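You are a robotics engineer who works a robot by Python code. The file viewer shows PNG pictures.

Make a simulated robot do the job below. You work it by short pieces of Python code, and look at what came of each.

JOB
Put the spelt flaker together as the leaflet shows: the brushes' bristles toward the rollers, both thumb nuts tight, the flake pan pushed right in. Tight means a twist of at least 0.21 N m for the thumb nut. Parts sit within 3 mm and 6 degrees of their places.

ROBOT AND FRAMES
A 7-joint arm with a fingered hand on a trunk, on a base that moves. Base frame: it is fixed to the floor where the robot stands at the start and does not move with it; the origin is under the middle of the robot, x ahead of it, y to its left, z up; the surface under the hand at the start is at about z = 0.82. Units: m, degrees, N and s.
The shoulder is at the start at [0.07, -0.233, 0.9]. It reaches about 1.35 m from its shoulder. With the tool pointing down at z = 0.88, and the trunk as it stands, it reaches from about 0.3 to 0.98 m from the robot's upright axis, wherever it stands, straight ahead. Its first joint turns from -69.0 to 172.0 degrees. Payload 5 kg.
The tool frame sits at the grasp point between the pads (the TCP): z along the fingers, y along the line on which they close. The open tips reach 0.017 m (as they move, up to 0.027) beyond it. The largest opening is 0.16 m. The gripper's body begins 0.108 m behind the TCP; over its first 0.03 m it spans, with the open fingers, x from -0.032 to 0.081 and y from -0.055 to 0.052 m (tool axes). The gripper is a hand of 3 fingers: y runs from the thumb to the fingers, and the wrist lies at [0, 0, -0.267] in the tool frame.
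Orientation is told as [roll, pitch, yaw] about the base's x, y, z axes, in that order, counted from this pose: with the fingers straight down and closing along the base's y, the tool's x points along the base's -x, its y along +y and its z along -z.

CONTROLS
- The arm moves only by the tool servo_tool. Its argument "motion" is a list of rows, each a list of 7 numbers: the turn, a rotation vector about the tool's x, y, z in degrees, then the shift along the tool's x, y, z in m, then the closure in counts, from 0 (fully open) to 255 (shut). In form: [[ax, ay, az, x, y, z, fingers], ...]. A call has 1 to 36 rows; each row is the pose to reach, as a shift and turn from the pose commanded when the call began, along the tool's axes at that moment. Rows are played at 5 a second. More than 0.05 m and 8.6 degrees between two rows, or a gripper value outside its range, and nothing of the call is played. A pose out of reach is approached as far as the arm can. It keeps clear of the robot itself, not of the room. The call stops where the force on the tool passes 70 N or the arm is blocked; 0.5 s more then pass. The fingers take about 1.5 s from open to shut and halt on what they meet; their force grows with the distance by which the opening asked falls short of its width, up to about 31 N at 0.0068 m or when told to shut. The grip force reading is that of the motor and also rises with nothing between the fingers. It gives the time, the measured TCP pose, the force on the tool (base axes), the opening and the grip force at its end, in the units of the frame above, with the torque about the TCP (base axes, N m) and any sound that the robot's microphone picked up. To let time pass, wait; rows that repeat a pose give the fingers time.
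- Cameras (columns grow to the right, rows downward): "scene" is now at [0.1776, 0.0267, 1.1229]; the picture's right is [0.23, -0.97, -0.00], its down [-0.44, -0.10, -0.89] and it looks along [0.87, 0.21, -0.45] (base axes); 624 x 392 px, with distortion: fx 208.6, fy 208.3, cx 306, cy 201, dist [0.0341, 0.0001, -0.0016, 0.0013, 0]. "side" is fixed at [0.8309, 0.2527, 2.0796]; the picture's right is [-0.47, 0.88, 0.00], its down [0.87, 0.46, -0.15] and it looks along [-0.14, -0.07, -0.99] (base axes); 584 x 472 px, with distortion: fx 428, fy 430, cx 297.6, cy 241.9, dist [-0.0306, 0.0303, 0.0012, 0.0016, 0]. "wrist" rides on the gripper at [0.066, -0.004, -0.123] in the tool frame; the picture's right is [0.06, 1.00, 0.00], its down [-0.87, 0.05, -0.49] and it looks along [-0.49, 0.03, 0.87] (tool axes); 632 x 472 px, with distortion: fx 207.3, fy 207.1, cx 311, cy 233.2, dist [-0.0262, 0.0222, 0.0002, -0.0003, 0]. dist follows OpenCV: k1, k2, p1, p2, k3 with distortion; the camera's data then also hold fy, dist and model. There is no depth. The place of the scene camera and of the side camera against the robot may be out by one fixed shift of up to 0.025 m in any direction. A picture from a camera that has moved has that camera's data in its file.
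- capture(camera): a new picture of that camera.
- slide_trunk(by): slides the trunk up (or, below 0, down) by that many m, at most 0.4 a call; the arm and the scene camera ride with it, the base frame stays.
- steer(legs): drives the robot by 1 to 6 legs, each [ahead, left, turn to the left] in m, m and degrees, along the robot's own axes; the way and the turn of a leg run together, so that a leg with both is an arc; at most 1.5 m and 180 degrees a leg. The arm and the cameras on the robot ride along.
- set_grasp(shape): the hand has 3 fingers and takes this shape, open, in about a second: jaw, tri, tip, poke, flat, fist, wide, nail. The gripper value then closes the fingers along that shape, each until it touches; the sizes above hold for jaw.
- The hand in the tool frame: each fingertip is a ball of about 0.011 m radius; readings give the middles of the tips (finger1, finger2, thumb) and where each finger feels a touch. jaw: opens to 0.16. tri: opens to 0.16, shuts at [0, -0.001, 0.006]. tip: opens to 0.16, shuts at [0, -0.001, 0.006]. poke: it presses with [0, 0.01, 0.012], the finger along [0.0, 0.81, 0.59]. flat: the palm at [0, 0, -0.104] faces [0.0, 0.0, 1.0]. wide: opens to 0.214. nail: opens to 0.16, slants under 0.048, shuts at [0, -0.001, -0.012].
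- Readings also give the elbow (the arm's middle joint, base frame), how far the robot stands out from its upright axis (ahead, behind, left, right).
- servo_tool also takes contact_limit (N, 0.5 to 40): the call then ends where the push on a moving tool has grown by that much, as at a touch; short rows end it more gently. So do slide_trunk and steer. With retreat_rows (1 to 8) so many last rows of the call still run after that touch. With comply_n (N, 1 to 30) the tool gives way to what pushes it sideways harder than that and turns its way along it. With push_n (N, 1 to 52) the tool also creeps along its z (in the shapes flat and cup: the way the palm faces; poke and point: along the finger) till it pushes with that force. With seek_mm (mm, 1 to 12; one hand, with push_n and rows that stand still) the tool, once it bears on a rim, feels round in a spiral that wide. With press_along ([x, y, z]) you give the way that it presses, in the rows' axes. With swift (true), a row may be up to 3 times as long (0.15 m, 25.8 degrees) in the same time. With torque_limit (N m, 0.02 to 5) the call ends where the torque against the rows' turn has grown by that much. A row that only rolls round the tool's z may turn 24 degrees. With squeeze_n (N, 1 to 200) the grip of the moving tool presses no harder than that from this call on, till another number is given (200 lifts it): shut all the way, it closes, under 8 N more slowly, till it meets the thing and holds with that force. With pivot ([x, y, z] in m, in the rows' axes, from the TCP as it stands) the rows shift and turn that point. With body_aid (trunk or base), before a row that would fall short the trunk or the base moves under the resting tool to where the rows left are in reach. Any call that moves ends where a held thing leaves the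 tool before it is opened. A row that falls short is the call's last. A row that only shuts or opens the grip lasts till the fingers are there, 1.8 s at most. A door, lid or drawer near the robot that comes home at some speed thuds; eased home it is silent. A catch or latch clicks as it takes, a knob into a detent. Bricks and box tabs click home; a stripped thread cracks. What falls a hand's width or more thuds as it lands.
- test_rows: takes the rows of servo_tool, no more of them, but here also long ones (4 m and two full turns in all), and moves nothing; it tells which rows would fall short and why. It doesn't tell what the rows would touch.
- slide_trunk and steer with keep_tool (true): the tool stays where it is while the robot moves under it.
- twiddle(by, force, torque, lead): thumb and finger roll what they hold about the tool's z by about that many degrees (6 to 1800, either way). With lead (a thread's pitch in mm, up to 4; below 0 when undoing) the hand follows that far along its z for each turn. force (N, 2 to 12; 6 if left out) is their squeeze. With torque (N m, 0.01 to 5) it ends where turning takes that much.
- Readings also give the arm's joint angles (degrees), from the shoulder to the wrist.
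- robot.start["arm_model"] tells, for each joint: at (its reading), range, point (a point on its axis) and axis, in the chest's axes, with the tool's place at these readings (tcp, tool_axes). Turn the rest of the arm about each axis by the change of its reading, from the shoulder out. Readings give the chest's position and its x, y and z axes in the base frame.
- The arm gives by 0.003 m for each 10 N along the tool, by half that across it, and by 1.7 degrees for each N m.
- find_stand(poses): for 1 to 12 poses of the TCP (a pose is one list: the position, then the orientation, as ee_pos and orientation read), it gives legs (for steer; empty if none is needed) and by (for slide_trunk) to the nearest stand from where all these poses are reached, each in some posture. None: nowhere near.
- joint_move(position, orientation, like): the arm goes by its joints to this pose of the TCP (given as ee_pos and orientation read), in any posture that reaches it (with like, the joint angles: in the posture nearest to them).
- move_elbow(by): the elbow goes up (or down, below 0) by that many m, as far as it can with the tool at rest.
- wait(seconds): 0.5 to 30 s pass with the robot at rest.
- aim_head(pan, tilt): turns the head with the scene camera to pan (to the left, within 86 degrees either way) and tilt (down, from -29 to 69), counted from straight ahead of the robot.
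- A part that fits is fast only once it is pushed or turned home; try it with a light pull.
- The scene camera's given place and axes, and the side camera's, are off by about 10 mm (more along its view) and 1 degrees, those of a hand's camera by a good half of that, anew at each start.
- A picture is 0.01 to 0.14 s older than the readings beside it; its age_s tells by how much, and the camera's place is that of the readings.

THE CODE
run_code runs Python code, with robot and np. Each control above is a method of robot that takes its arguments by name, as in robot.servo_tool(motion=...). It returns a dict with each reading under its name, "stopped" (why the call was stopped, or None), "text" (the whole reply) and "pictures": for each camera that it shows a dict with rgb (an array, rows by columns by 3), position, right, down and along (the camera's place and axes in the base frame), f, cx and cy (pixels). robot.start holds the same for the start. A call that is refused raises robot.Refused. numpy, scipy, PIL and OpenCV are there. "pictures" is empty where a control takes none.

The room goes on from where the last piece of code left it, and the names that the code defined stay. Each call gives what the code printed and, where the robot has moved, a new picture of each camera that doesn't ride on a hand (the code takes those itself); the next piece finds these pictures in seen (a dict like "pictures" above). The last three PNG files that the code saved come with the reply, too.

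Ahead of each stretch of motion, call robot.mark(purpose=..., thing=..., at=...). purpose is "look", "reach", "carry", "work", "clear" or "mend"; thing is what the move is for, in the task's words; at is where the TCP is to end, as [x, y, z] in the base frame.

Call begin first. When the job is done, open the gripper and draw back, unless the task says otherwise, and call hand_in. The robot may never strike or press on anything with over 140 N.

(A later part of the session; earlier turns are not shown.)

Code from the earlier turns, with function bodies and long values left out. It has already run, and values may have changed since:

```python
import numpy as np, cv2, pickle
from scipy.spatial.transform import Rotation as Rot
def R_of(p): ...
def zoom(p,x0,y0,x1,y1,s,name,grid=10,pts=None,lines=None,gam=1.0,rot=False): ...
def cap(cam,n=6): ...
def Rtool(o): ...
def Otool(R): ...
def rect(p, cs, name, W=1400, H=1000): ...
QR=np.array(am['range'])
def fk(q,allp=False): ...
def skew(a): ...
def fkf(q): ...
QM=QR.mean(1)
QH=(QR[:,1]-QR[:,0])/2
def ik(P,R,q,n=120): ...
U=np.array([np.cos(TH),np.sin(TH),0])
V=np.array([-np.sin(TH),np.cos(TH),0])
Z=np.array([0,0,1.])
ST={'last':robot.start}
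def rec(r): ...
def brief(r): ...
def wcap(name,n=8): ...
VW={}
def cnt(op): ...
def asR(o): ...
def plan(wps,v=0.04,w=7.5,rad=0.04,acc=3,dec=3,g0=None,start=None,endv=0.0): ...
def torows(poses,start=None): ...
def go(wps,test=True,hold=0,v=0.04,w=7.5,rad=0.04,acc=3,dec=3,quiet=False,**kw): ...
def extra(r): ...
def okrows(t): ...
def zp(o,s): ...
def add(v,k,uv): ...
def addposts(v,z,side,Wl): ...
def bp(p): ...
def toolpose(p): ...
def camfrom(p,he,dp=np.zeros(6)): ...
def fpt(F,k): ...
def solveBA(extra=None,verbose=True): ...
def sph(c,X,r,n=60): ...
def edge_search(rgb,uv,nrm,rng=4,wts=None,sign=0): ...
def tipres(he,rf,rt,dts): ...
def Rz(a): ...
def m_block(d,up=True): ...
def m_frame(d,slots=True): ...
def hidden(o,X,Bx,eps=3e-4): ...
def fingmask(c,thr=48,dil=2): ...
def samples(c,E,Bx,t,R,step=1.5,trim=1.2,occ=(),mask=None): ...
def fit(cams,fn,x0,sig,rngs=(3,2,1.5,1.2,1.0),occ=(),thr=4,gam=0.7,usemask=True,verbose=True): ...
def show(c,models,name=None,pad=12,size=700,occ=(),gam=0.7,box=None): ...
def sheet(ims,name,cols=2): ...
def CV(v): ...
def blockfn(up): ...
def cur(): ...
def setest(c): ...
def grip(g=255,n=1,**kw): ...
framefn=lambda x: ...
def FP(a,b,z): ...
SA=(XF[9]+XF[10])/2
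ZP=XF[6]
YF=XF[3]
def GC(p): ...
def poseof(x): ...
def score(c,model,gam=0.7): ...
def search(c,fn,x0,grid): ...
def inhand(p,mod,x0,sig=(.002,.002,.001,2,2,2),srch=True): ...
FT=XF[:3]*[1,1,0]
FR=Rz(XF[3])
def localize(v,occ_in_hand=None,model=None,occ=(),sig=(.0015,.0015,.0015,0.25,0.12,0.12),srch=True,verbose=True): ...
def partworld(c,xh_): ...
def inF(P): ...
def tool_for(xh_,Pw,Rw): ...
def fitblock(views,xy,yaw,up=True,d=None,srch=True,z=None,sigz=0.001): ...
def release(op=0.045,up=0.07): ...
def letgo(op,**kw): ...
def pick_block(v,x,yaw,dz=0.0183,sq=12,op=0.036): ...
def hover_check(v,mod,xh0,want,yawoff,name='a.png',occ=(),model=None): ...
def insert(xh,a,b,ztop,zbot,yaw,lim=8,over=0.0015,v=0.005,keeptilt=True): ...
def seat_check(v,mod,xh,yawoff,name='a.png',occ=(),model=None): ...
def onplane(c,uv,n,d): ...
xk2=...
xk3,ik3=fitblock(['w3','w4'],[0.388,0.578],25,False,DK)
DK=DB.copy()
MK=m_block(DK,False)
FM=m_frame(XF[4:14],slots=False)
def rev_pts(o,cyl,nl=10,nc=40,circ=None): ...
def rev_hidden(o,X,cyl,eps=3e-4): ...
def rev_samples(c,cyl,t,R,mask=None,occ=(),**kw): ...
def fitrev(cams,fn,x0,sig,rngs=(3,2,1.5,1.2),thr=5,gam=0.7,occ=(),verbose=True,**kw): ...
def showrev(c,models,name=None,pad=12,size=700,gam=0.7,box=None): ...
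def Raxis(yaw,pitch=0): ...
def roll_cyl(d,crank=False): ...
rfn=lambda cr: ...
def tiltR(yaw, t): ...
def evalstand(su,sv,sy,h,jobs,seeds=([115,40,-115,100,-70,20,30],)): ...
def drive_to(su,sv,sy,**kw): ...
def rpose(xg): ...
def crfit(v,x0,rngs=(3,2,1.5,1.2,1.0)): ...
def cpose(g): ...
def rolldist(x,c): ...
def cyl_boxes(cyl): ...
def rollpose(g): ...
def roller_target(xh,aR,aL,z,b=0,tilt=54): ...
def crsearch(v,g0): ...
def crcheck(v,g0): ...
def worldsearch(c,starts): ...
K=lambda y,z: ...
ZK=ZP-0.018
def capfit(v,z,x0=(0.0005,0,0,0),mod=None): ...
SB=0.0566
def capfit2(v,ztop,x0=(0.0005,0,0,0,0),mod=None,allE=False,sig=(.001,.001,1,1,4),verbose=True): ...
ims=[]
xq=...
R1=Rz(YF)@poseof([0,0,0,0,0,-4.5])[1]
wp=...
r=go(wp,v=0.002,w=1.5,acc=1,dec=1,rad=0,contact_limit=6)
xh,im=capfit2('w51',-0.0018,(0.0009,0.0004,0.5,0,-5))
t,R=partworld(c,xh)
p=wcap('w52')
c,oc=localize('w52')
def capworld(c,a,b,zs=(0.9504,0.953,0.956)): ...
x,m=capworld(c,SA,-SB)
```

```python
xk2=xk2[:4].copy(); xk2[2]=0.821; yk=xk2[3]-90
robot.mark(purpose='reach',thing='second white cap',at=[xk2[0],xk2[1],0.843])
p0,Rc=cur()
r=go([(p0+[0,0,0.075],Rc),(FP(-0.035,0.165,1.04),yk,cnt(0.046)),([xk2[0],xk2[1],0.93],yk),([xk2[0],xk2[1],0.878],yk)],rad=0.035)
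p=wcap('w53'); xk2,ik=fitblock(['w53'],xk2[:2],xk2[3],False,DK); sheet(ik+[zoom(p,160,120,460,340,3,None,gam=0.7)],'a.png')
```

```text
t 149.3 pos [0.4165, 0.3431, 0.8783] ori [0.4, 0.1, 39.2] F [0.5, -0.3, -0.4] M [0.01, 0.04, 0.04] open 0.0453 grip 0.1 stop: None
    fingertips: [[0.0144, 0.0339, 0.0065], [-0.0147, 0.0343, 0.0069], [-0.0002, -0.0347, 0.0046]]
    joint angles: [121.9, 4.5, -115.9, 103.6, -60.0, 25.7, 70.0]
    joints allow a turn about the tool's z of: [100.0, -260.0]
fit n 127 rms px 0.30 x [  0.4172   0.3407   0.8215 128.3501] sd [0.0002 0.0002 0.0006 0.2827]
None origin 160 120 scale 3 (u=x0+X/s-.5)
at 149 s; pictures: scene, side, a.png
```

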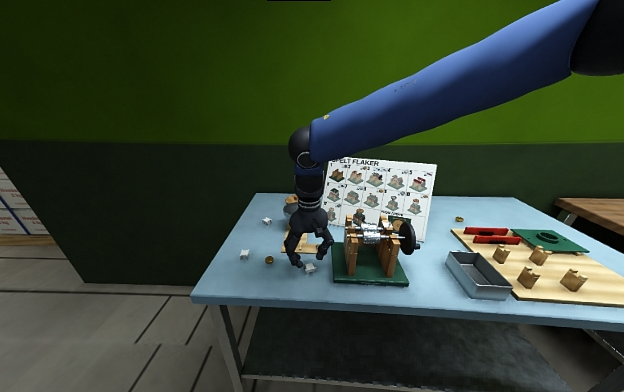

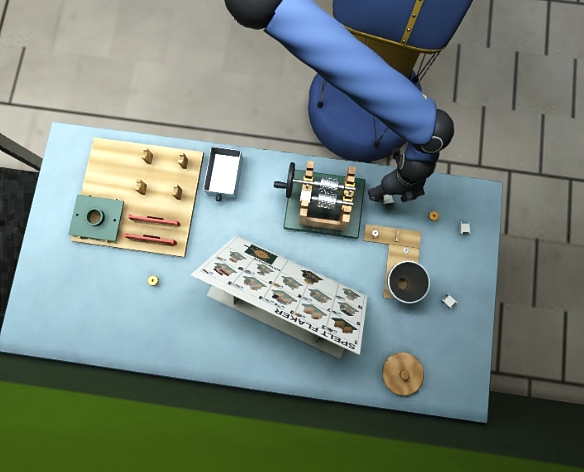

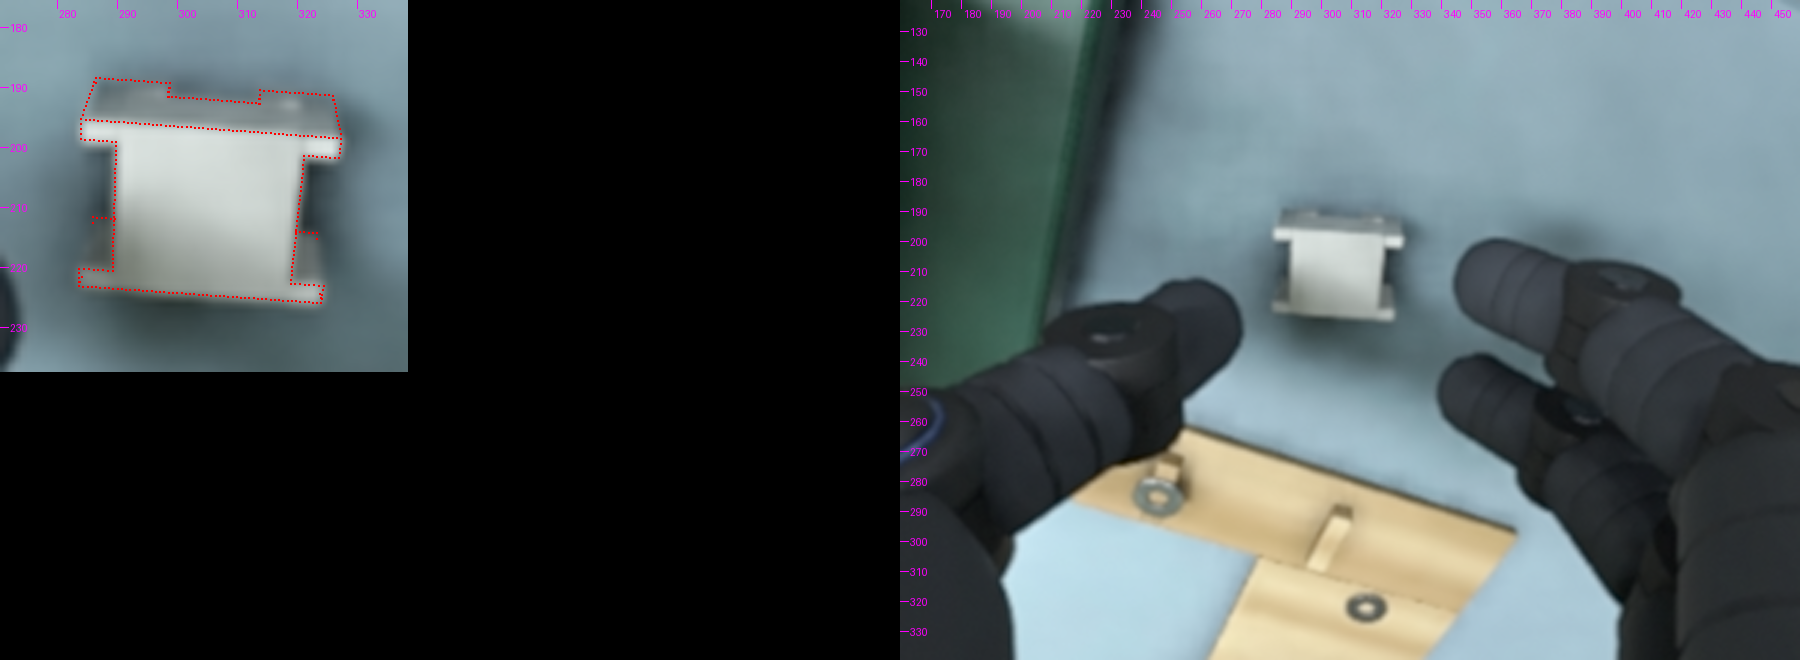

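```python
setest(CV('w53')); yk=xk2[3]-90
tg=xk2[:3]+Rz(yk)@np.array([0,0.0012,0.0212])
r=go([(tg+[0,0,0.015],yk),(tg,yk,cnt(0.042))],v=0.02,acc=2,dec=2,rad=0.005)
p=wcap('w54'); xq,ik=fitblock(['w54'],xk2[:2],xk2[3],False,DK); c=CV('w54'); e=c['tR'].T@(xq[:3]-c['tp']); print('cap in tool',e)
dz=float(np.clip(e[2]-0.0212,-0.002,0.002)); dx=float(np.clip(e[0],-0.002,0.002))
r=rec(robot.servo_tool(motion=[[0,0,0,dx,0,dz,cnt(0.038)]]+[[0,0,0,dx,0,dz,255]]*4,squeeze_n=9)); ST['g']=255; brief(r); extra(r)
p=wcap('w55'); xh,im=inhand(p,MK,[0,-0.002,-0.0212,90,0,0],sig=(.001,.001,.0007,1,.5,.5)); sheet([im,zoom(p,250,170,370,290,5,None,gam=0.7)],'a.png')
```

```text
t 150.4 pos [0.4168, 0.3403, 0.8444] ori [-0.1, -0.2, 38.5] F [-0.9, 0.2, 0.1] M [-0.02, 0.01, -0.03] open 0.0418 grip 0.0 stop: None
    fingertips: [[0.0152, 0.0311, 0.0059], [-0.0147, 0.0308, 0.0056], [-0.0001, -0.0331, 0.0049]]
    joint angles: [119.5, 4.2, -116.8, 104.2, -59.7, 22.3, 71.1]
    joints allow a turn about the tool's z of: [100.0, -260.0]
fit n 79 rms px 0.28 x [  0.4173   0.3418   0.8226 128.9793] sd [0.0003 0.0002 0.0008 0.3457]
cap in tool [-0.0012  0.0006  0.022 ]
t 152.2 pos [0.4169, 0.3403, 0.8432] ori [-0.1, -0.2, 38.5] F [-0.2, 0.4, -0.4] M [-0.01, 0.0, -0.01] open 0.0271 grip 8.9 stop: None
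    mean force: [0.02, -0.03, -0.07]
    fingertips: [[0.0151, 0.0244, 0.0059], [-0.0151, 0.0245, 0.0071], [-0.0001, -0.0226, 0.004]]
    touch: [[0.0121, 0.0162, 0.0071], [-0.0142, 0.0167, 0.0067], [-0.0008, -0.015, 0.0051]]
    joint angles: [119.4, 4.2, -116.8, 104.1, -59.6, 22.3, 71.1]
    joints allow a turn about the tool's z of: [100.0, -260.0]
fit n 62 rms px 0.24 x [ 0.0009 -0.0013 -0.0214 89.4127  0.078   0.0156] sd [0.0003 0.0002 0.0007 0.4459 0.3639 0.4852]
None origin 250 170 scale 5 (u=x0+X/s-.5)
at 152 s; pictures: scene, side, a.png
```

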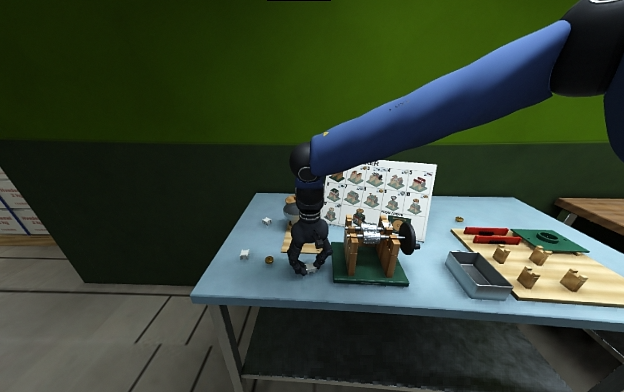

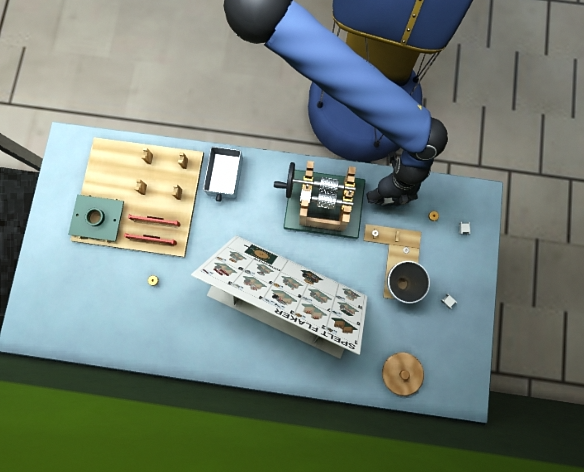

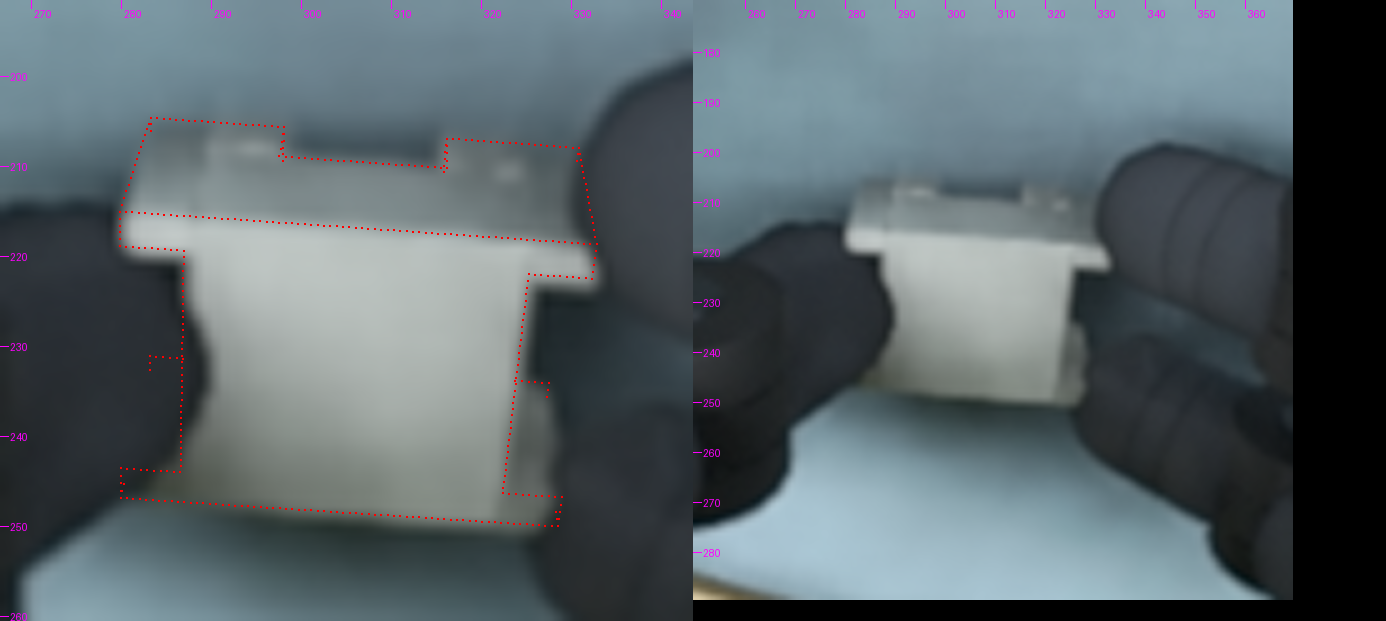

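```python
robot.mark(purpose='carry',thing='white cap to the right front slot',at=list(FP(-SA,-SB,ZP+0.016)))
p0,Rc=cur(); tg,tR=tool_for(xh,FP(-SA-0.001,-SB,ZP+0.006),Rz(YF)); tg-=[0.0007,0,-0.0007]
r=go([(p0+[0,0,0.19],20),(FP(-0.025,0.05,1.055),-35),(tg+[0,0,0.055],tR),(tg,tR)],rad=0.035)
xh,c=hover_check('w56',MK,xh,(-SA,-SB),0)
```

```text
t 156.6 pos [0.5165, 0.1244, 0.9977] ori [-0.3, 0.1, -69.7] F [0.7, -0.1, 0.6] M [-0.01, -0.01, 0.02] open 0.0272 grip 8.8 stop: None
    fingertips: [[0.0151, 0.0244, 0.0059], [-0.0151, 0.0245, 0.0071], [-0.0001, -0.0226, 0.004]]
    touch: [[0.0112, 0.0158, 0.0061], [-0.0139, 0.0152, 0.0067], [-0.001, -0.0147, 0.0041]]
    joint angles: [131.5, 24.3, -120.4, 105.7, -69.2, 32.8, 157.3]
    joints allow a turn about the tool's z of: [10.0, -340.0]
fit n 78 rms px 0.33 x [ 0.0009 -0.0012 -0.0211 88.8007  0.191   0.2764] sd [0.0002 0.0001 0.0005 0.4    0.3358 0.4625]
fit n 500 rms px 0.29 x [-0.     -0.      0.0008 -0.0454  0.023  -0.1014] sd [0.0001 0.     0.0001 0.0209 0.0636 0.0678]
D [ 0.      0.     -0.0008 -0.0004  0.0018  0.0008] part in frame [-0.0219 -0.0561  0.9766] [ 0.252   0.6425 -0.8427] want (np.float64(-0.020574303723100675), -0.0566)
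at 157 s; pictures: scene, side, a.png
```

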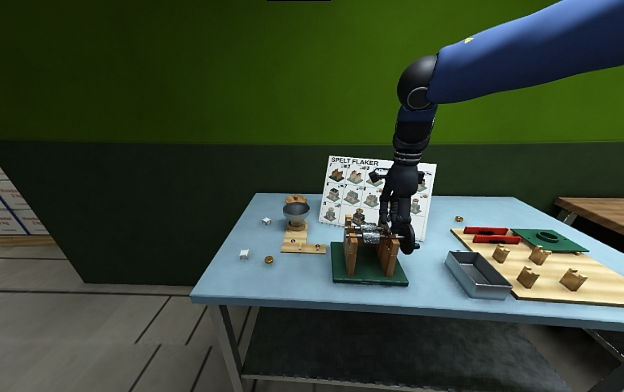

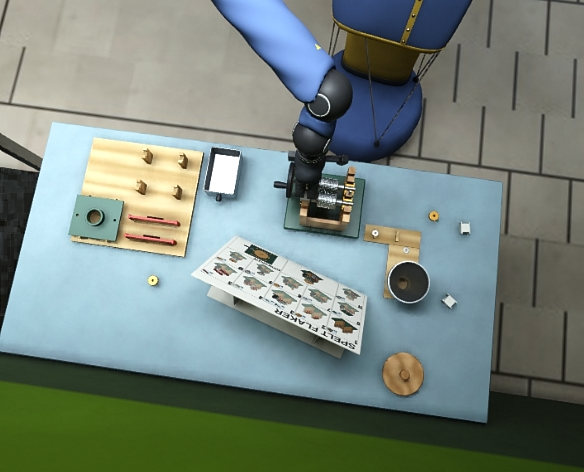

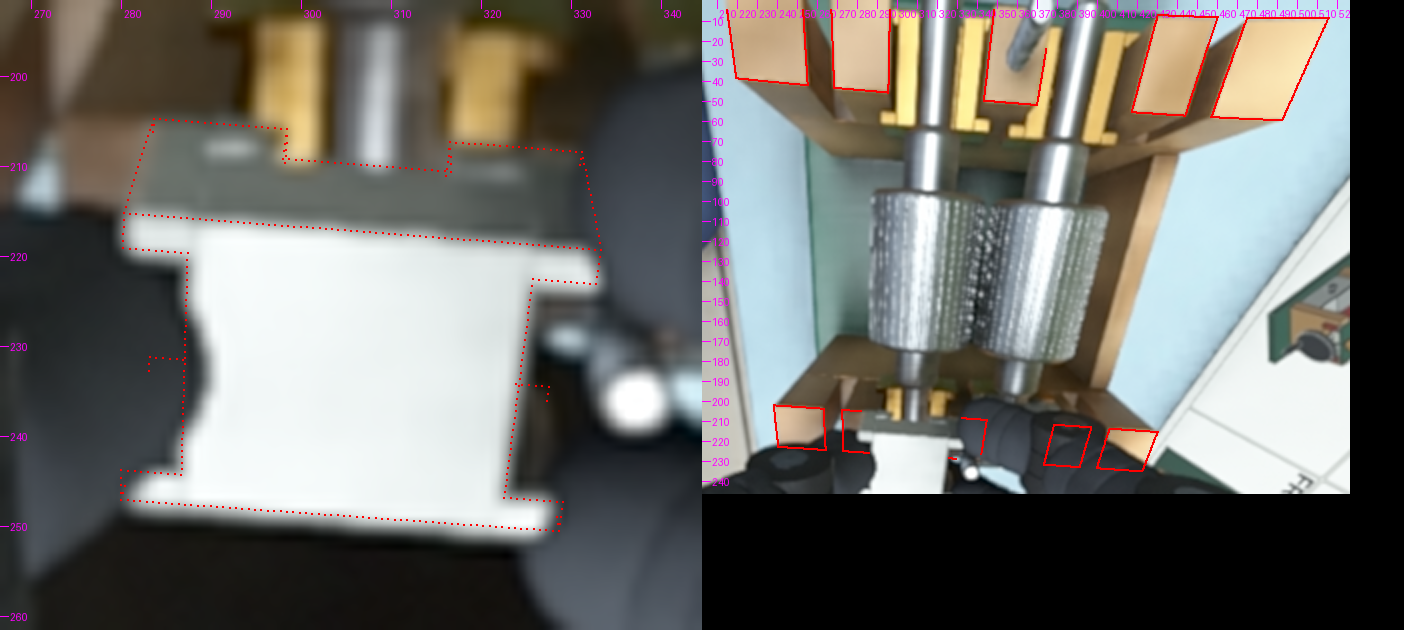

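```python
def refine(v,xh,a,b,yawoff,yaw,z,fitter):
    tp,tR=tool_for(xh,FP(a,b,z),Rz(yaw)@poseof([0,0,0,0,0,0])[1])
    r=go([(tp,tR)],v=0.004,w=1.5,acc=1,dec=1)
    p=wcap(v); xh,im=fitter(v,xh); c,oc=localize(v,(MK,xh),verbose=False); setest(c); t,R=partworld(c,xh)
    print('part in frame',inF(t),np.degrees(Rot.from_matrix(FR.T@R@Rz(yawoff)).as_rotvec()),'want',a,b); return xh,im,c
xh=np.array([0.0012,-0.0012,-0.0212,89.0,0,0])
fitB=lambda v,xh:inhand(VW[v],MK,xh,sig=(.001,.001,0,1,0.3,0.3),srch=False)
xh,im,c=refine('w57',xh,-SA,-0.0563,0,YF,ZP+0.0025,fitB)
E=FM[0]; sel=(E[:,:,1]<0).all(1)
sheet([im,show(c,[(E[sel],FM[1][:0],FT,FR)],size=900,box=(225,180,385,270),gam=0.55)],'a.png')
```

```text
t 157.4 pos [0.518, 0.1245, 0.9921] ori [0.2, -0.4, -69.2] F [-0.1, 0.1, 0.0] M [-0.01, 0.02, -0.01] open 0.0272 grip 9.3 stop: None
    fingertips: [[0.0151, 0.0244, 0.0059], [-0.0151, 0.0245, 0.0071], [-0.0001, -0.0226, 0.004]]
    touch: [[0.0111, 0.0159, 0.0059], [-0.0143, 0.0159, 0.0057], [-0.0017, -0.0146, 0.0039]]
    joint angles: [131.1, 24.2, -120.5, 105.8, -69.0, 31.7, 157.0]
    joints allow a turn about the tool's z of: [10.0, -340.0]
fit n 60 rms px 0.24 x [ 0.001  -0.0011 -0.0212 88.8201  0.0685  0.0952] sd [0.0001 0.0001 0.     0.3907 0.2658 0.302 ]
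part in frame [-0.019  -0.0562  0.9706] [-0.323  -0.1156 -0.3286] want -0.020574303723100675 -0.0563
at 157 s; pictures: scene, side, a.png
```

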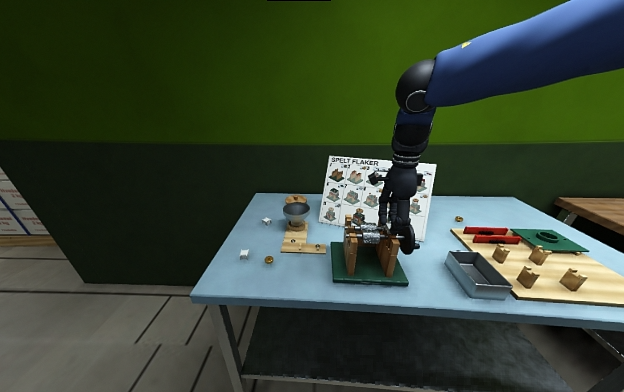

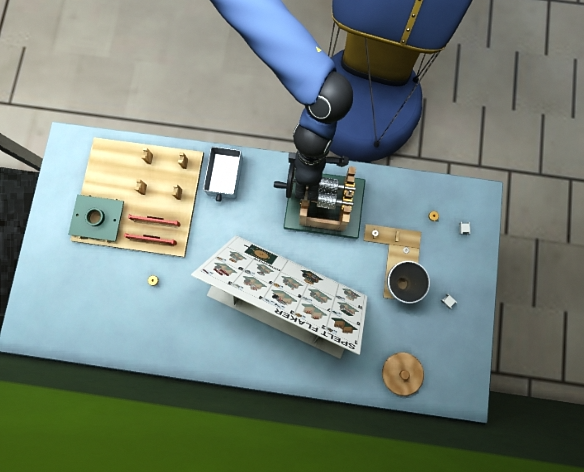

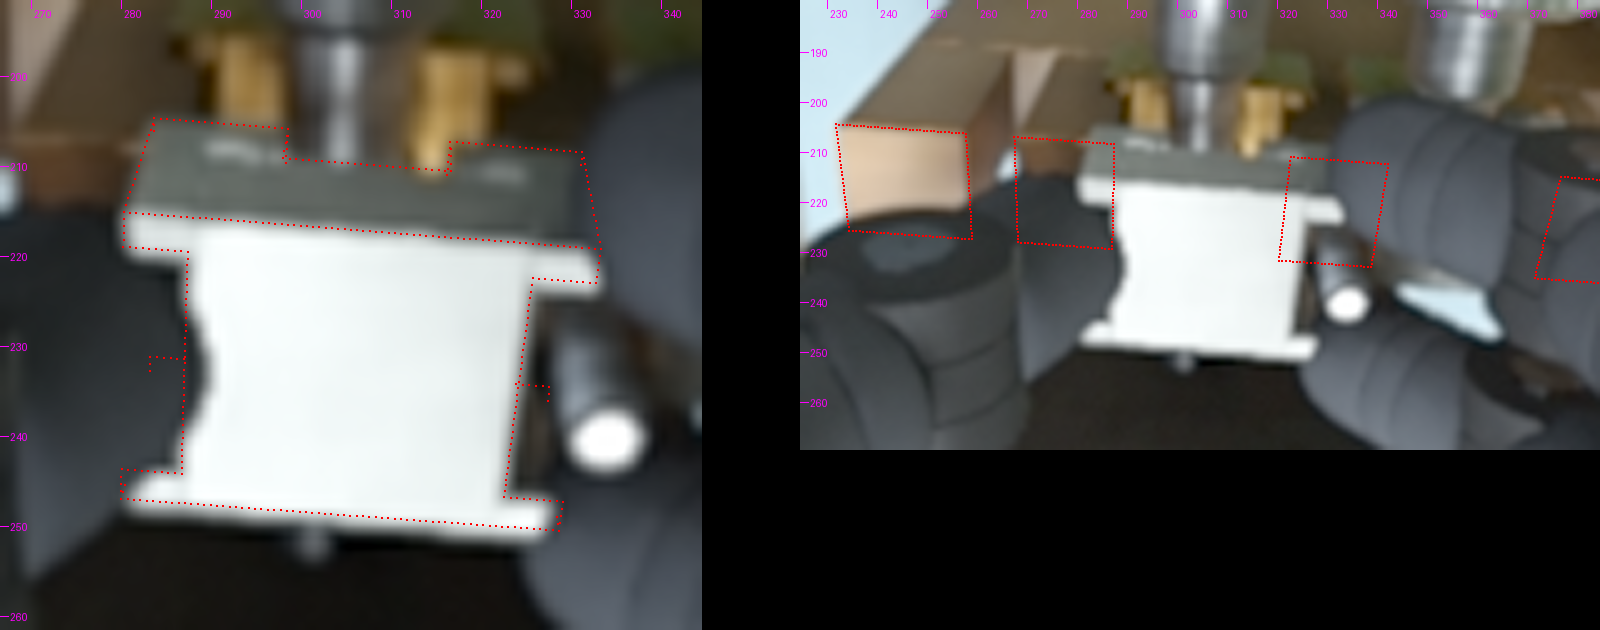

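```python
def shift(da,db,dz,n=1,**kw):
    _,Rc=cur(); d=Rc.T@(FR@np.array([da,db,dz])); g=float(ST['g'])
    r=rec(robot.servo_tool(motion=[[0,0,0,*[float(q) for q in d*(k+1)/n],g] for k in range(n)],**kw)); brief(r); print('   F in frame',FR.T@r['ft_force']); return r
def measure(v,xh,fitter,yawoff,mod=None):
    p=wcap(v); xh,im=fitter(v,xh); c,oc=localize(v,(mod or MK,xh),verbose=False); setest(c); t,R=partworld(c,xh)
    print('part in frame',inF(t),np.degrees(Rot.from_matrix(FR.T@R@Rz(yawoff)).as_rotvec())); return xh,im,c,inF(t)
shift(-0.0015,0,-0.0003)
xh,im,c,q=measure('w58',xh,fitB,0)
if abs(q[0]+SA)<0.0005 and abs(q[1]+0.0562)<0.0006:
    shift(-SA-q[0],0,-(q[2]-ZP+0.007),n=4,contact_limit=2.5)
    xh,im,c,q=measure('w59',xh,fitB,0)
sheet([im,show(c,[(E[sel],FM[1][:0],FT,FR)],size=900,box=(225,180,385,270),gam=0.55)],'a.png')
```

```text
t 157.9 pos [0.518, 0.1248, 0.9921] ori [0.3, -0.4, -69.2] F [0.5, -0.7, 2.3] M [-0.01, -0.05, 0.01] open 0.0272 grip 9.2 stop: None
   F in frame [ 0.2305 -0.8288  2.3   ]
fit n 52 rms px 0.28 x [ 0.0011 -0.0011 -0.0212 88.1764  0.1921  0.1195] sd [0.0002 0.0001 0.     0.6105 0.2831 0.2831]
part in frame [-0.0199 -0.0558  0.9701] [-0.1629 -0.1373 -0.9519]
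at 158 s; pictures: scene, side, a.png
```

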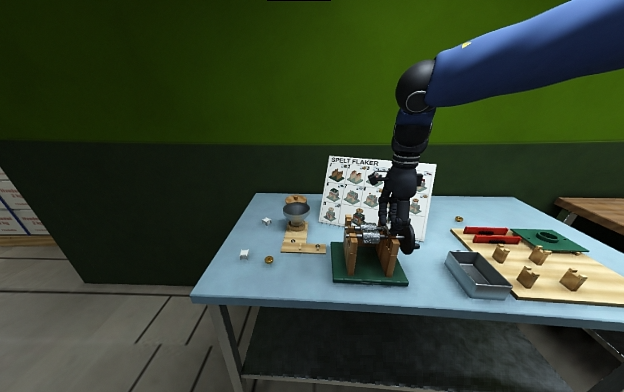

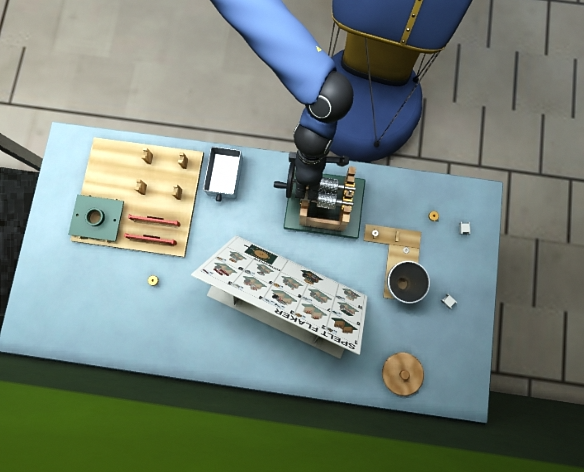

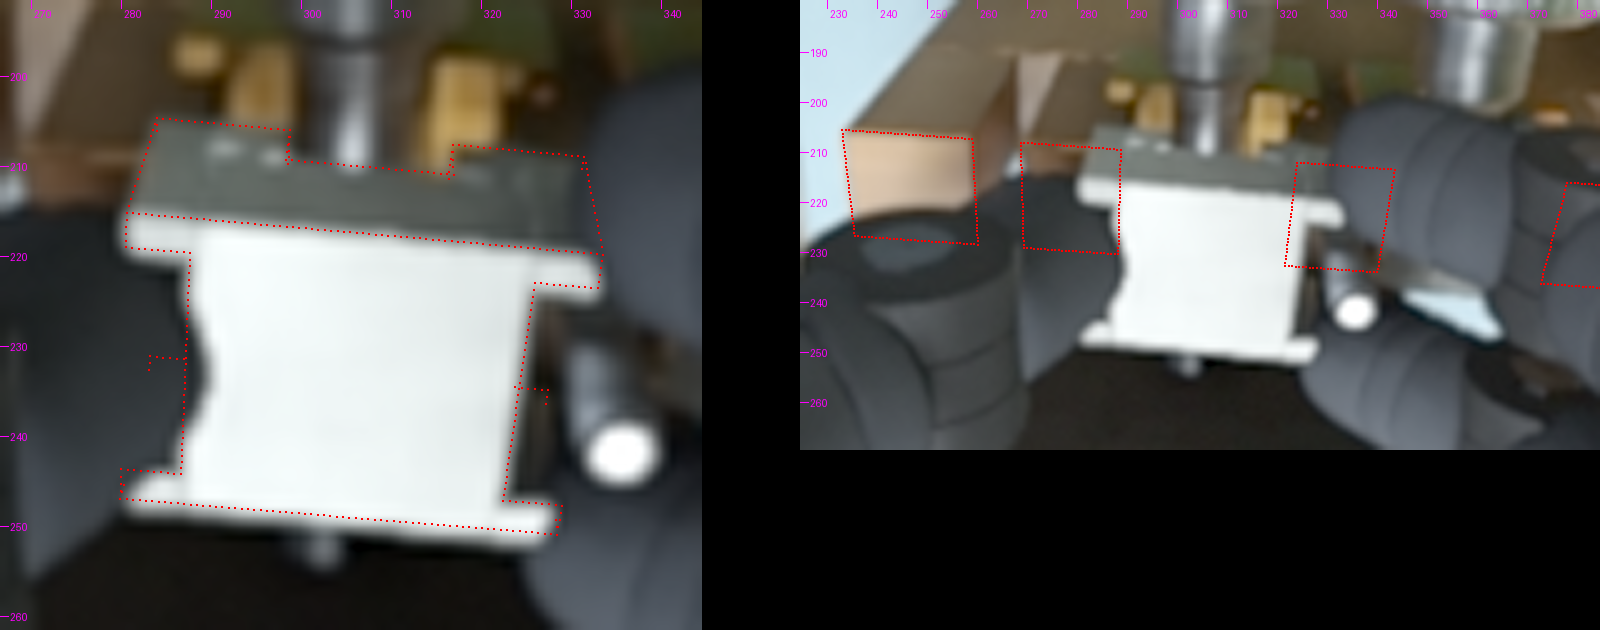

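```python
shift(-0.0008,-0.0002,0.0004)
xh,im,c,q=measure('w59',xh,fitB,0)
if abs(q[0]+SA)<0.0005 and abs(q[1]+0.0560)<0.0006:
    shift(0,0,-0.008,n=4,contact_limit=2.5)
    xh,im,c,q=measure('w60',xh,fitB,0); extra(ST['last'])
sheet([im,show(c,[(E[sel],FM[1][:0],FT,FR)],size=900,box=(225,180,385,270),gam=0.55)],'a.png')
```

```text
t 158.4 pos [0.5161, 0.124, 0.9912] ori [0.3, -0.4, -69.2] F [2.7, 1.6, 1.0] M [0.0, -0.04, 0.02] open 0.0268 grip 8.9 stop: None
   F in frame [3.0844 0.5802 1.    ]
fit n 49 rms px 0.30 x [ 0.0009 -0.0009 -0.0212 88.2455  0.5531  0.1963] sd [0.0002 0.0001 0.     0.5288 0.4017 0.295 ]
part in frame [-0.021  -0.056   0.9695] [ 0.2474 -0.1338 -0.893 ]
t 159.6 pos [0.5162, 0.1227, 0.9885] ori [0.3, -0.4, -69.2] F [2.2, 0.3, 1.3] M [-0.01, -0.04, -0.01] open 0.0267 grip 9.3 stop: stopped in row 4: the force on the tool changed by as much as was asked; the commanded pose now lies on the row's line, as far along as the tool got
   F in frame [ 2.17   -0.4704  1.3   ]
fit n 54 rms px 0.33 x [ 0.0009 -0.001  -0.0212 88.1285  0.826   0.1173] sd [0.0002 0.0001 0.     0.4343 0.3689 0.2948]
part in frame [-0.0209 -0.056   0.9665] [ 0.5089 -0.1233 -0.9676]
    fingertips: [[0.0151, 0.0244, 0.0059], [-0.0151, 0.0245, 0.0071], [-0.0001, -0.0226, 0.004]]
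    touch: [[0.0109, 0.0176, 0.0069], [-0.0131, 0.0159, 0.0066], [-0.0002, -0.0153, 0.0048]]
    joint angles: [130.8, 24.4, -120.3, 106.3, -68.9, 31.2, 157.4]
    joints allow a turn about the tool's z of: [10.0, -340.0]
    stopped in row 4: the force on the tool changed by as much as was asked; the commanded pose now lies on the row's line, as far along as the tool got
at 160 s; pictures: scene, side, a.png
```

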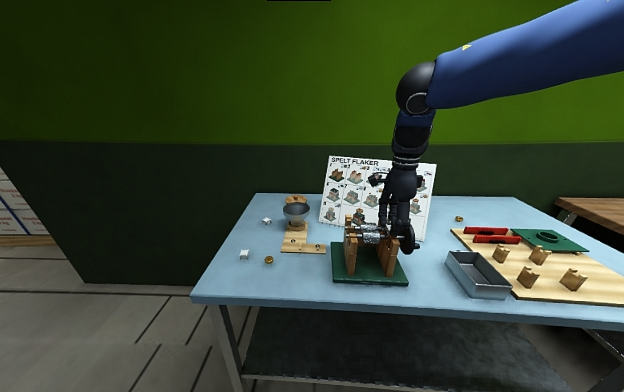

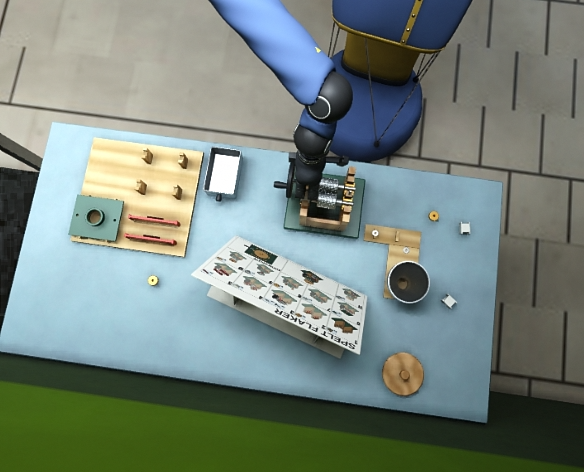

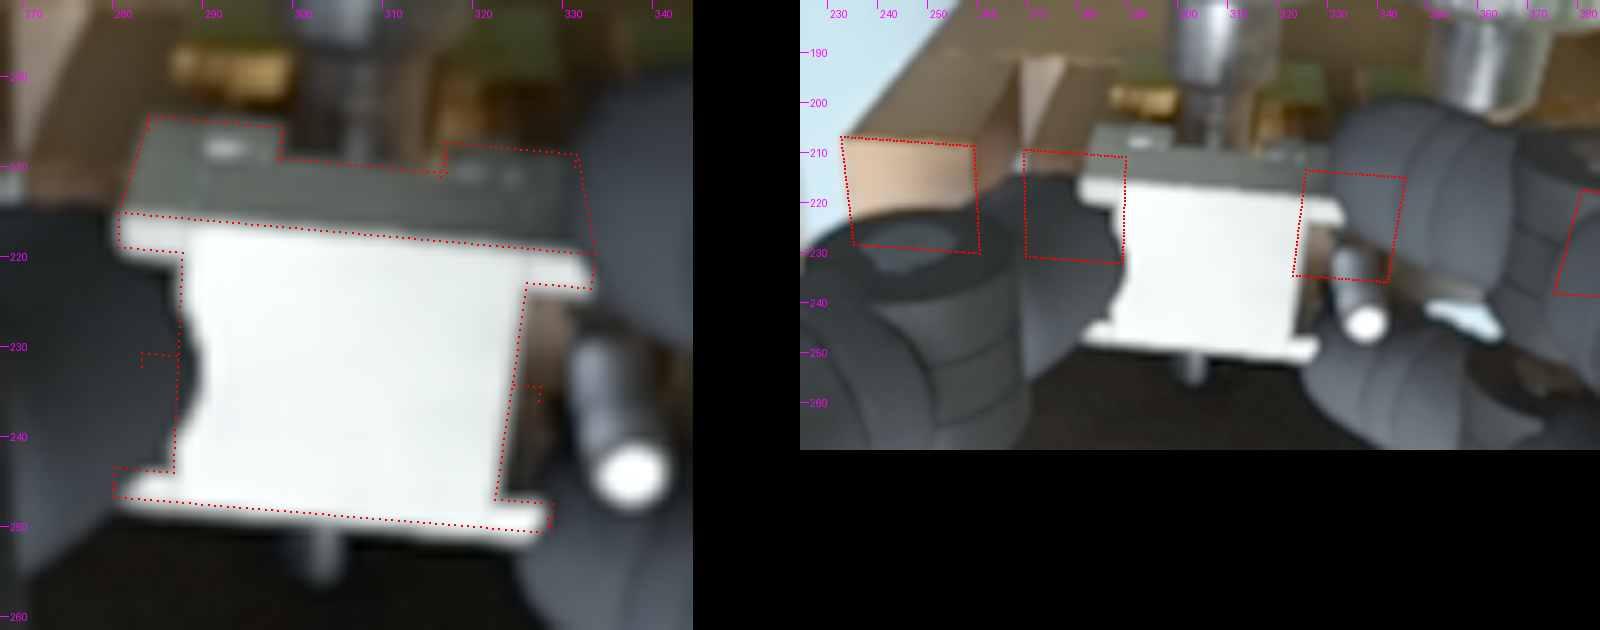

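```python
shift(0.0005,0,-0.003,n=2,contact_limit=4); extra(ST['last'])
xh,im,c,q=measure('w61',xh,fitB,0)
robot.mark(purpose='clear',thing='white cap',at=list(FP(-SA,-SB,1.04)))
r=rec(robot.servo_tool(motion=[[0,0,0,0,0,-0.0005,cnt(0.040)]])); ST['g']=cnt(0.04); brief(r); extra(r)
p=wcap('w62'); c,oc=localize('w62'); setest(c)
x,m=capworld(c,-SA,-SB,zs=(0.9504,0.954,0.958,0.962)); sheet([show(c,[m],gam=0.55),zoom(p,225,160,385,280,5,None,gam=0.6)],'a.png')
```

```text
t 160.8 pos [0.5161, 0.1228, 0.9885] ori [0.3, -0.4, -69.2] F [1.7, 1.6, 1.5] M [-0.02, -0.02, 0.04] open 0.0267 grip 9.2 stop: stopped in row 2: the force on the tool changed by as much as was asked; the commanded pose now lies on the row's line, as far along as the tool got
   F in frame [2.1447 0.9222 1.5   ]
    fingertips: [[0.0151, 0.0244, 0.0059], [-0.0151, 0.0245, 0.0071], [-0.0001, -0.0226, 0.004]]
    touch: [[0.011, 0.0176, 0.0064], [-0.0138, 0.0157, 0.0077], [0.0001, -0.0145, 0.0066]]
    joint angles: [130.7, 24.4, -120.3, 106.3, -69.0, 31.2, 157.4]
    joints allow a turn about the tool's z of: [10.0, -340.0]
    stopped in row 2: the force on the tool changed by as much as was asked; the commanded pose now lies on the row's line, as far along as the tool got
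fit n 49 rms px 0.35 x [ 0.0008 -0.0009 -0.0212 88.1214  0.9763  0.1145] sd [0.0001 0.0001 0.     0.4672 0.3072 0.2884]
part in frame [-0.021  -0.0559  0.9665] [ 0.6681 -0.1092 -0.9672]
t 162.2 pos [0.5156, 0.1238, 0.9887] ori [0.2, -0.4, -69.2] F [1.0, -0.4, 0.1] M [0.0, -0.03, -0.01] open 0.0401 grip 0.0 stop: None
    fingertips: [[0.0151, 0.0294, 0.0062], [-0.015, 0.032, 0.0065], [0.0002, -0.0312, 0.0047]]
    touch: [-, -, [0.0077, -0.0357, 0.0191]]
    joint angles: [130.7, 24.4, -120.2, 106.4, -69.1, 31.2, 157.5]
    joints allow a turn about the tool's z of: [10.0, -340.0]
fit n 469 rms px 0.34 x [-0.0003 -0.0002  0.0007 -0.0468  0.0379  0.0125] sd [0.0001 0.     0.0001 0.0217 0.0685 0.0624]
cap at [-0.021  -0.057   0.9492 -0.3806] top - post top -0.0011
None origin 225 160 scale 5 (u=x0+X/s-.5)
at 162 s; pictures: scene, side, a.png
```

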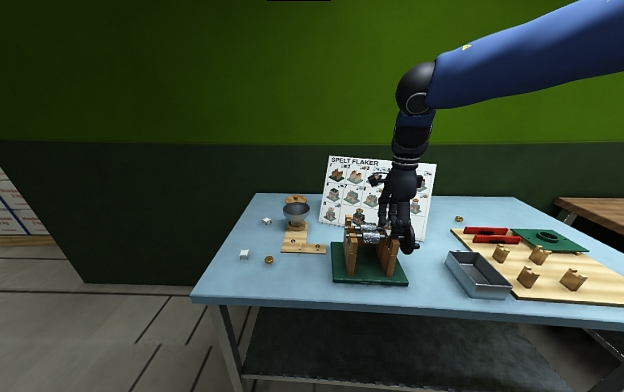

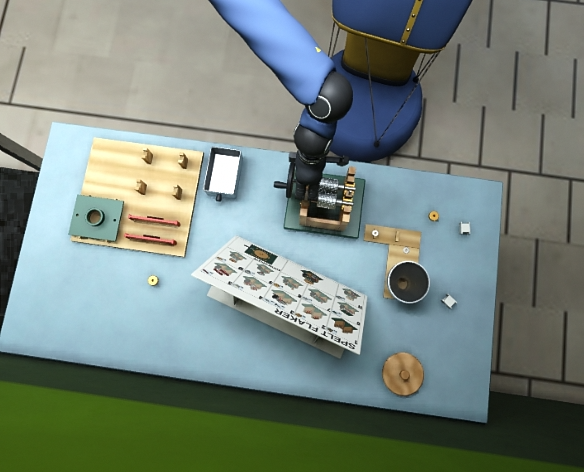

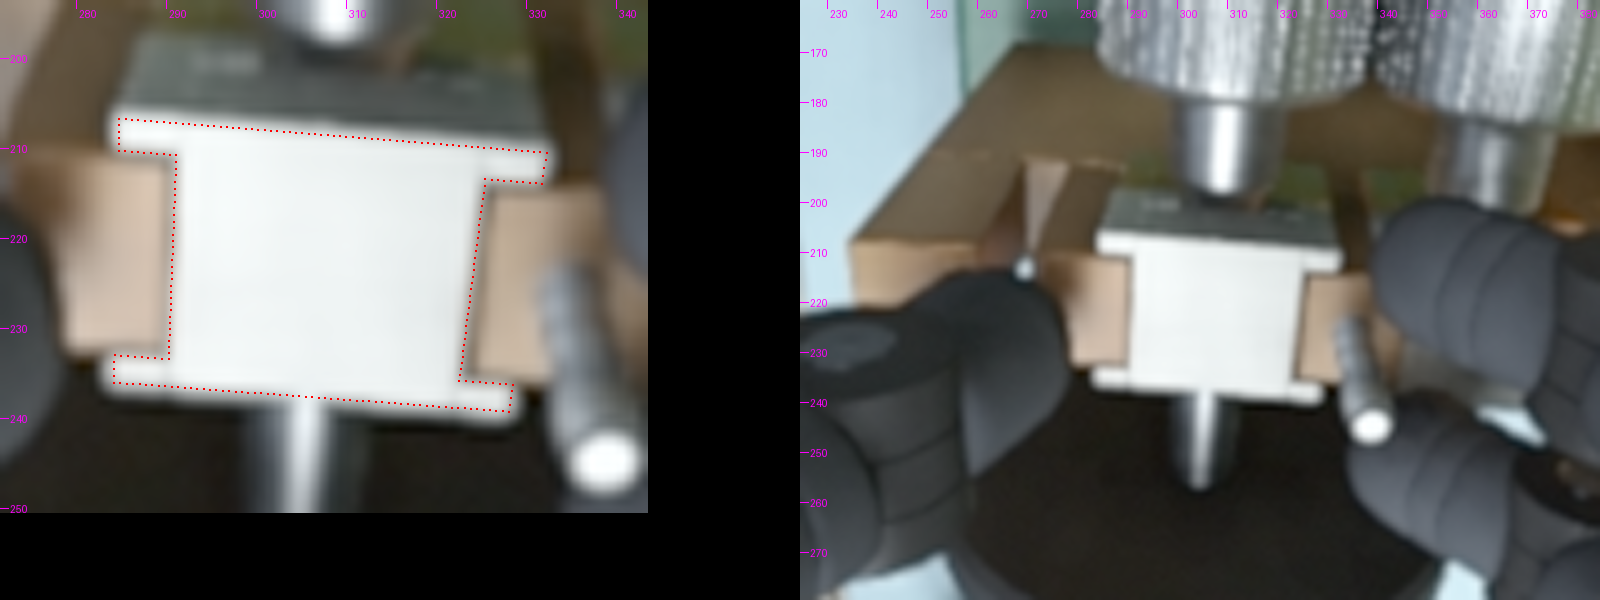

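```python
J3={'K3':([0.388,0.579,0.84],207),'K4':([0.605,0.628,0.84],255),'br1':([0.80,-0.235,0.86],-70),'br2':([0.86,-0.21,0.86],110),'brH':([0.75,-0.15,1.0],110),'plate':([0.875,-0.39,0.86],20),'plateH':([0.85,-0.35,0.95],20),'N1':([0.945,-0.15,0.84],110),'fr110':(FP(-0.05,0,0.97),110),'frH':(FP(0,0,1.12),110),'hop':([0.62,0.485,0.92],110),'lid':([0.85,0.595,0.85],110)}
for st in [(0.02,0.2,12,0.22),(0.02,0.2,12,0.34),(0.02,0.22,8,0.34),(0.04,0.2,12,0.4)]: evalstand(*st,J3)
```

```text
-- (0.02, 0.2, 12, 0.22)
Traceback (most recent call last):
  File "code83", line 3, in <module>
    for st in [(0.02,0.2,12,0.22),(0.02,0.2,12,0.34),(0.02,0.22,8,0.34),(0.04,0.2,12,0.4)]: evalstand(*st,J3)
                                                                                            ~~~~~~~~~^^^^^^^^
  File "code40", line 9, in evalstand
    q,e=ik(Rb.T@(np.array(P_)-B),Rb.T@asR(R),sd_,70)
        ~~^^^^^^^^^^^^^^^^^^^^^^^^^^^^^^^^^^^^^^^^^^
TypeError: 'list' object is not callable
at 162 s; pictures: none, as the robot has not moved
```

```python
def armik(P,R,q,n=120):
    q=np.array(q,float)
    for it in range(n):
        p,Rc,pts,axs=fkf(q)
        e=np.r_[P-p,0.3*Rot.from_matrix(R@Rc.T).as_rotvec()]
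        J=np.r_[np.cross(axs,p-pts).T,0.3*axs.T]
        Jp=J.T@np.linalg.inv(J@J.T+1e-5*np.eye(6))
        s=(q-QM)/QH; g=-s**7*0.5
        dq=Jp@e+(np.eye(7)-Jp@J)@g*(1 if it<n-8 else 0)
        m=np.abs(dq).max(); dq*=min(1,0.25/(m+1e-9))
        q=np.clip(q+np.degrees(dq),QR[:,0],QR[:,1])
    return q,np.linalg.norm(e)
def evalstand(su,sv,sy,h,jobs,seed=(115,40,-115,100,-70,20,0)):
    B=su*U+sv*V+Z*(0.9015+h); Rb=Rot.from_euler('z',sy,degrees=True).as_matrix(); print('--',(su,sv,sy,h))
    for k,(P_,R) in jobs.items():
        q,e=armik(Rb.T@(np.array(P_)-B),Rb.T@asR(R),seed,70)
        print('  %8s'%k,np.round(q).astype(int),'err %.3f margin %.0f'%(e,np.min(QH-np.abs(q-QM))),'elb',np.round(B+Rb@fkf(q)[2][3],2))
for st in [(0.02,0.2,12,0.22),(0.02,0.2,12,0.34),(0.04,0.2,12,0.4)]: evalstand(*st,J3)
xk4,_i=fitblock(['w4','w2'],[0.605,0.628],75,False,DK); xk3,_j=fitblock(['w13','w3','w4'],xk3[:2],xk3[3],False,DK); sheet(_i+_j,'a.png',3)
```

```text
-- (0.02, 0.2, 12, 0.22)
        K3 [ 117   -9 -106  108  -62   20  -78] err 0.000 margin 14 elb [0.52 0.2  1.37]
        K4 [ 98  -7 -92  75 -84   7 172] err 0.150 margin 0 elb [0.58 0.2  1.2 ]
       br1 [ 123   61 -128   91  -81   16  108] err 0.000 margin 3 elb [ 0.42 -0.43  1.27]
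       br2 [ 119   54 -128   81  -79   19  -75] err 0.000 margin 5 elb [ 0.47 -0.38  1.28]
       brH [ 140   54 -136  100  -84   26  -62] err 0.000 margin 0 elb [ 0.39 -0.4   1.38]
     plate [ 118   58 -130   64  -83   20   -6] err 0.000 margin 1 elb [ 0.45 -0.41  1.25]
    plateH [ 131   56 -139   72  -84   25   -1] err 0.007 margin 0 elb [ 0.42 -0.4   1.32]
        N1 [ 112   43 -126   66  -77   23  -77] err 0.000 margin 7 elb [ 0.54 -0.28  1.26]
     fr110 [ 134   38 -112  137  -69   28    0] err 0.000 margin 7 elb [ 0.47 -0.26  1.44]
       frH [ 147   34 -115  124  -73   44  -12] err 0.000 margin 11 elb [ 0.39 -0.24  1.52]
       hop [ 122    5 -114   96  -65   29   -7] err 0.000 margin 19 elb [0.54 0.07 1.41]
       lid [ 106  -19 -135   36  -70   49  -40] err 0.000 margin 4 elb [0.52 0.29 1.24]
-- (0.02, 0.2, 12, 0.34)
        K3 [ 105  -10 -109  105  -65    9  -80] err 0.000 margin 13 elb [0.55 0.22 1.37]
        K4 [ 86  -7 -90  72 -84  -4 172] err 0.134 margin 0 elb [0.58 0.2  1.21]
       br1 [ 107   63 -119   90  -77    8  108] err 0.000 margin 7 elb [ 0.43 -0.44  1.31]
       br2 [ 105   56 -119   81  -75   11  -74] err 0.000 margin 9 elb [ 0.48 -0.39  1.32]
       brH [ 127   59 -129  102  -80   16  -60] err 0.000 margin 4 elb [ 0.42 -0.42  1.41]
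     plate [ 104   61 -120   64  -77   14   -5] err 0.000 margin 7 elb [ 0.45 -0.42  1.3 ]
    plateH [ 117   61 -127   74  -81   16    1] err 0.000 margin 3 elb [ 0.43 -0.43  1.36]
        N1 [ 100   44 -118   65  -74   16  -77] err 0.000 margin 10 elb [ 0.55 -0.29  1.3 ]
     fr110 [ 121   37 -115  139  -68   13    1] err 0.000 margin 5 elb [ 0.53 -0.23  1.48]
       frH [ 136   36 -114  130  -70   31   -6] err 0.000 margin 14 elb [ 0.46 -0.24  1.57]
       hop [ 111    5 -114   96  -65   19   -7] err 0.000 margin 19 elb [0.58 0.08 1.43]
       lid [  96  -19 -130   31  -71   39  -43] err 0.000 margin 4 elb [0.53 0.3  1.28]
-- (0.04, 0.2, 12, 0.4)
        K3 [  99  -11 -111  105  -66    2  -80] err 0.000 margin 12 elb [0.58 0.24 1.37]
        K4 [ 80  -7 -89  73 -84 -11 172] err 0.133 margin 0 elb [0.6  0.2  1.21]
       br1 [  99   66 -114   91  -74    4  107] err 0.000 margin 10 elb [ 0.44 -0.44  1.33]
       br2 [  99   59 -115   82  -73    7  -74] err 0.000 margin 11 elb [ 0.49 -0.39  1.34]
       brH [ 120   63 -125  105  -79   11  -59] err 0.000 margin 5 elb [ 0.43 -0.43  1.43]
     plate [  97   63 -114   66  -75   10   -5] err 0.000 margin 9 elb [ 0.46 -0.43  1.32]
    plateH [ 110   65 -122   76  -79   12    2] err 0.000 margin 5 elb [ 0.44 -0.44  1.38]
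        N1 [  95   47 -114   67  -72   11  -77] err 0.000 margin 12 elb [ 0.56 -0.3   1.32]
     fr110 [ 115   36 -116  141  -68    4    3] err 0.000 margin 3 elb [ 0.57 -0.22  1.49]
       frH [ 130   37 -114  134  -69   24   -3] err 0.000 margin 10 elb [ 0.51 -0.23  1.6 ]
       hop [ 106    5 -114   98  -65   13   -6] err 0.000 margin 19 elb [0.62 0.09 1.44]
       lid [  92  -16 -121   35  -72   26  -44] err 0.000 margin 7 elb [0.57 0.28 1.3 ]
fit n 73 rms px 0.39 x [ 0.6026  0.6256  0.8215 73.6486] sd [0.0003 0.0008 0.0007 1.0867]
fit n 369 rms px 0.33 x [ 0.3885  0.5778  0.8214 27.0403] sd [0.     0.     0.0001 0.1672]
at 162 s; pictures: a.png
```

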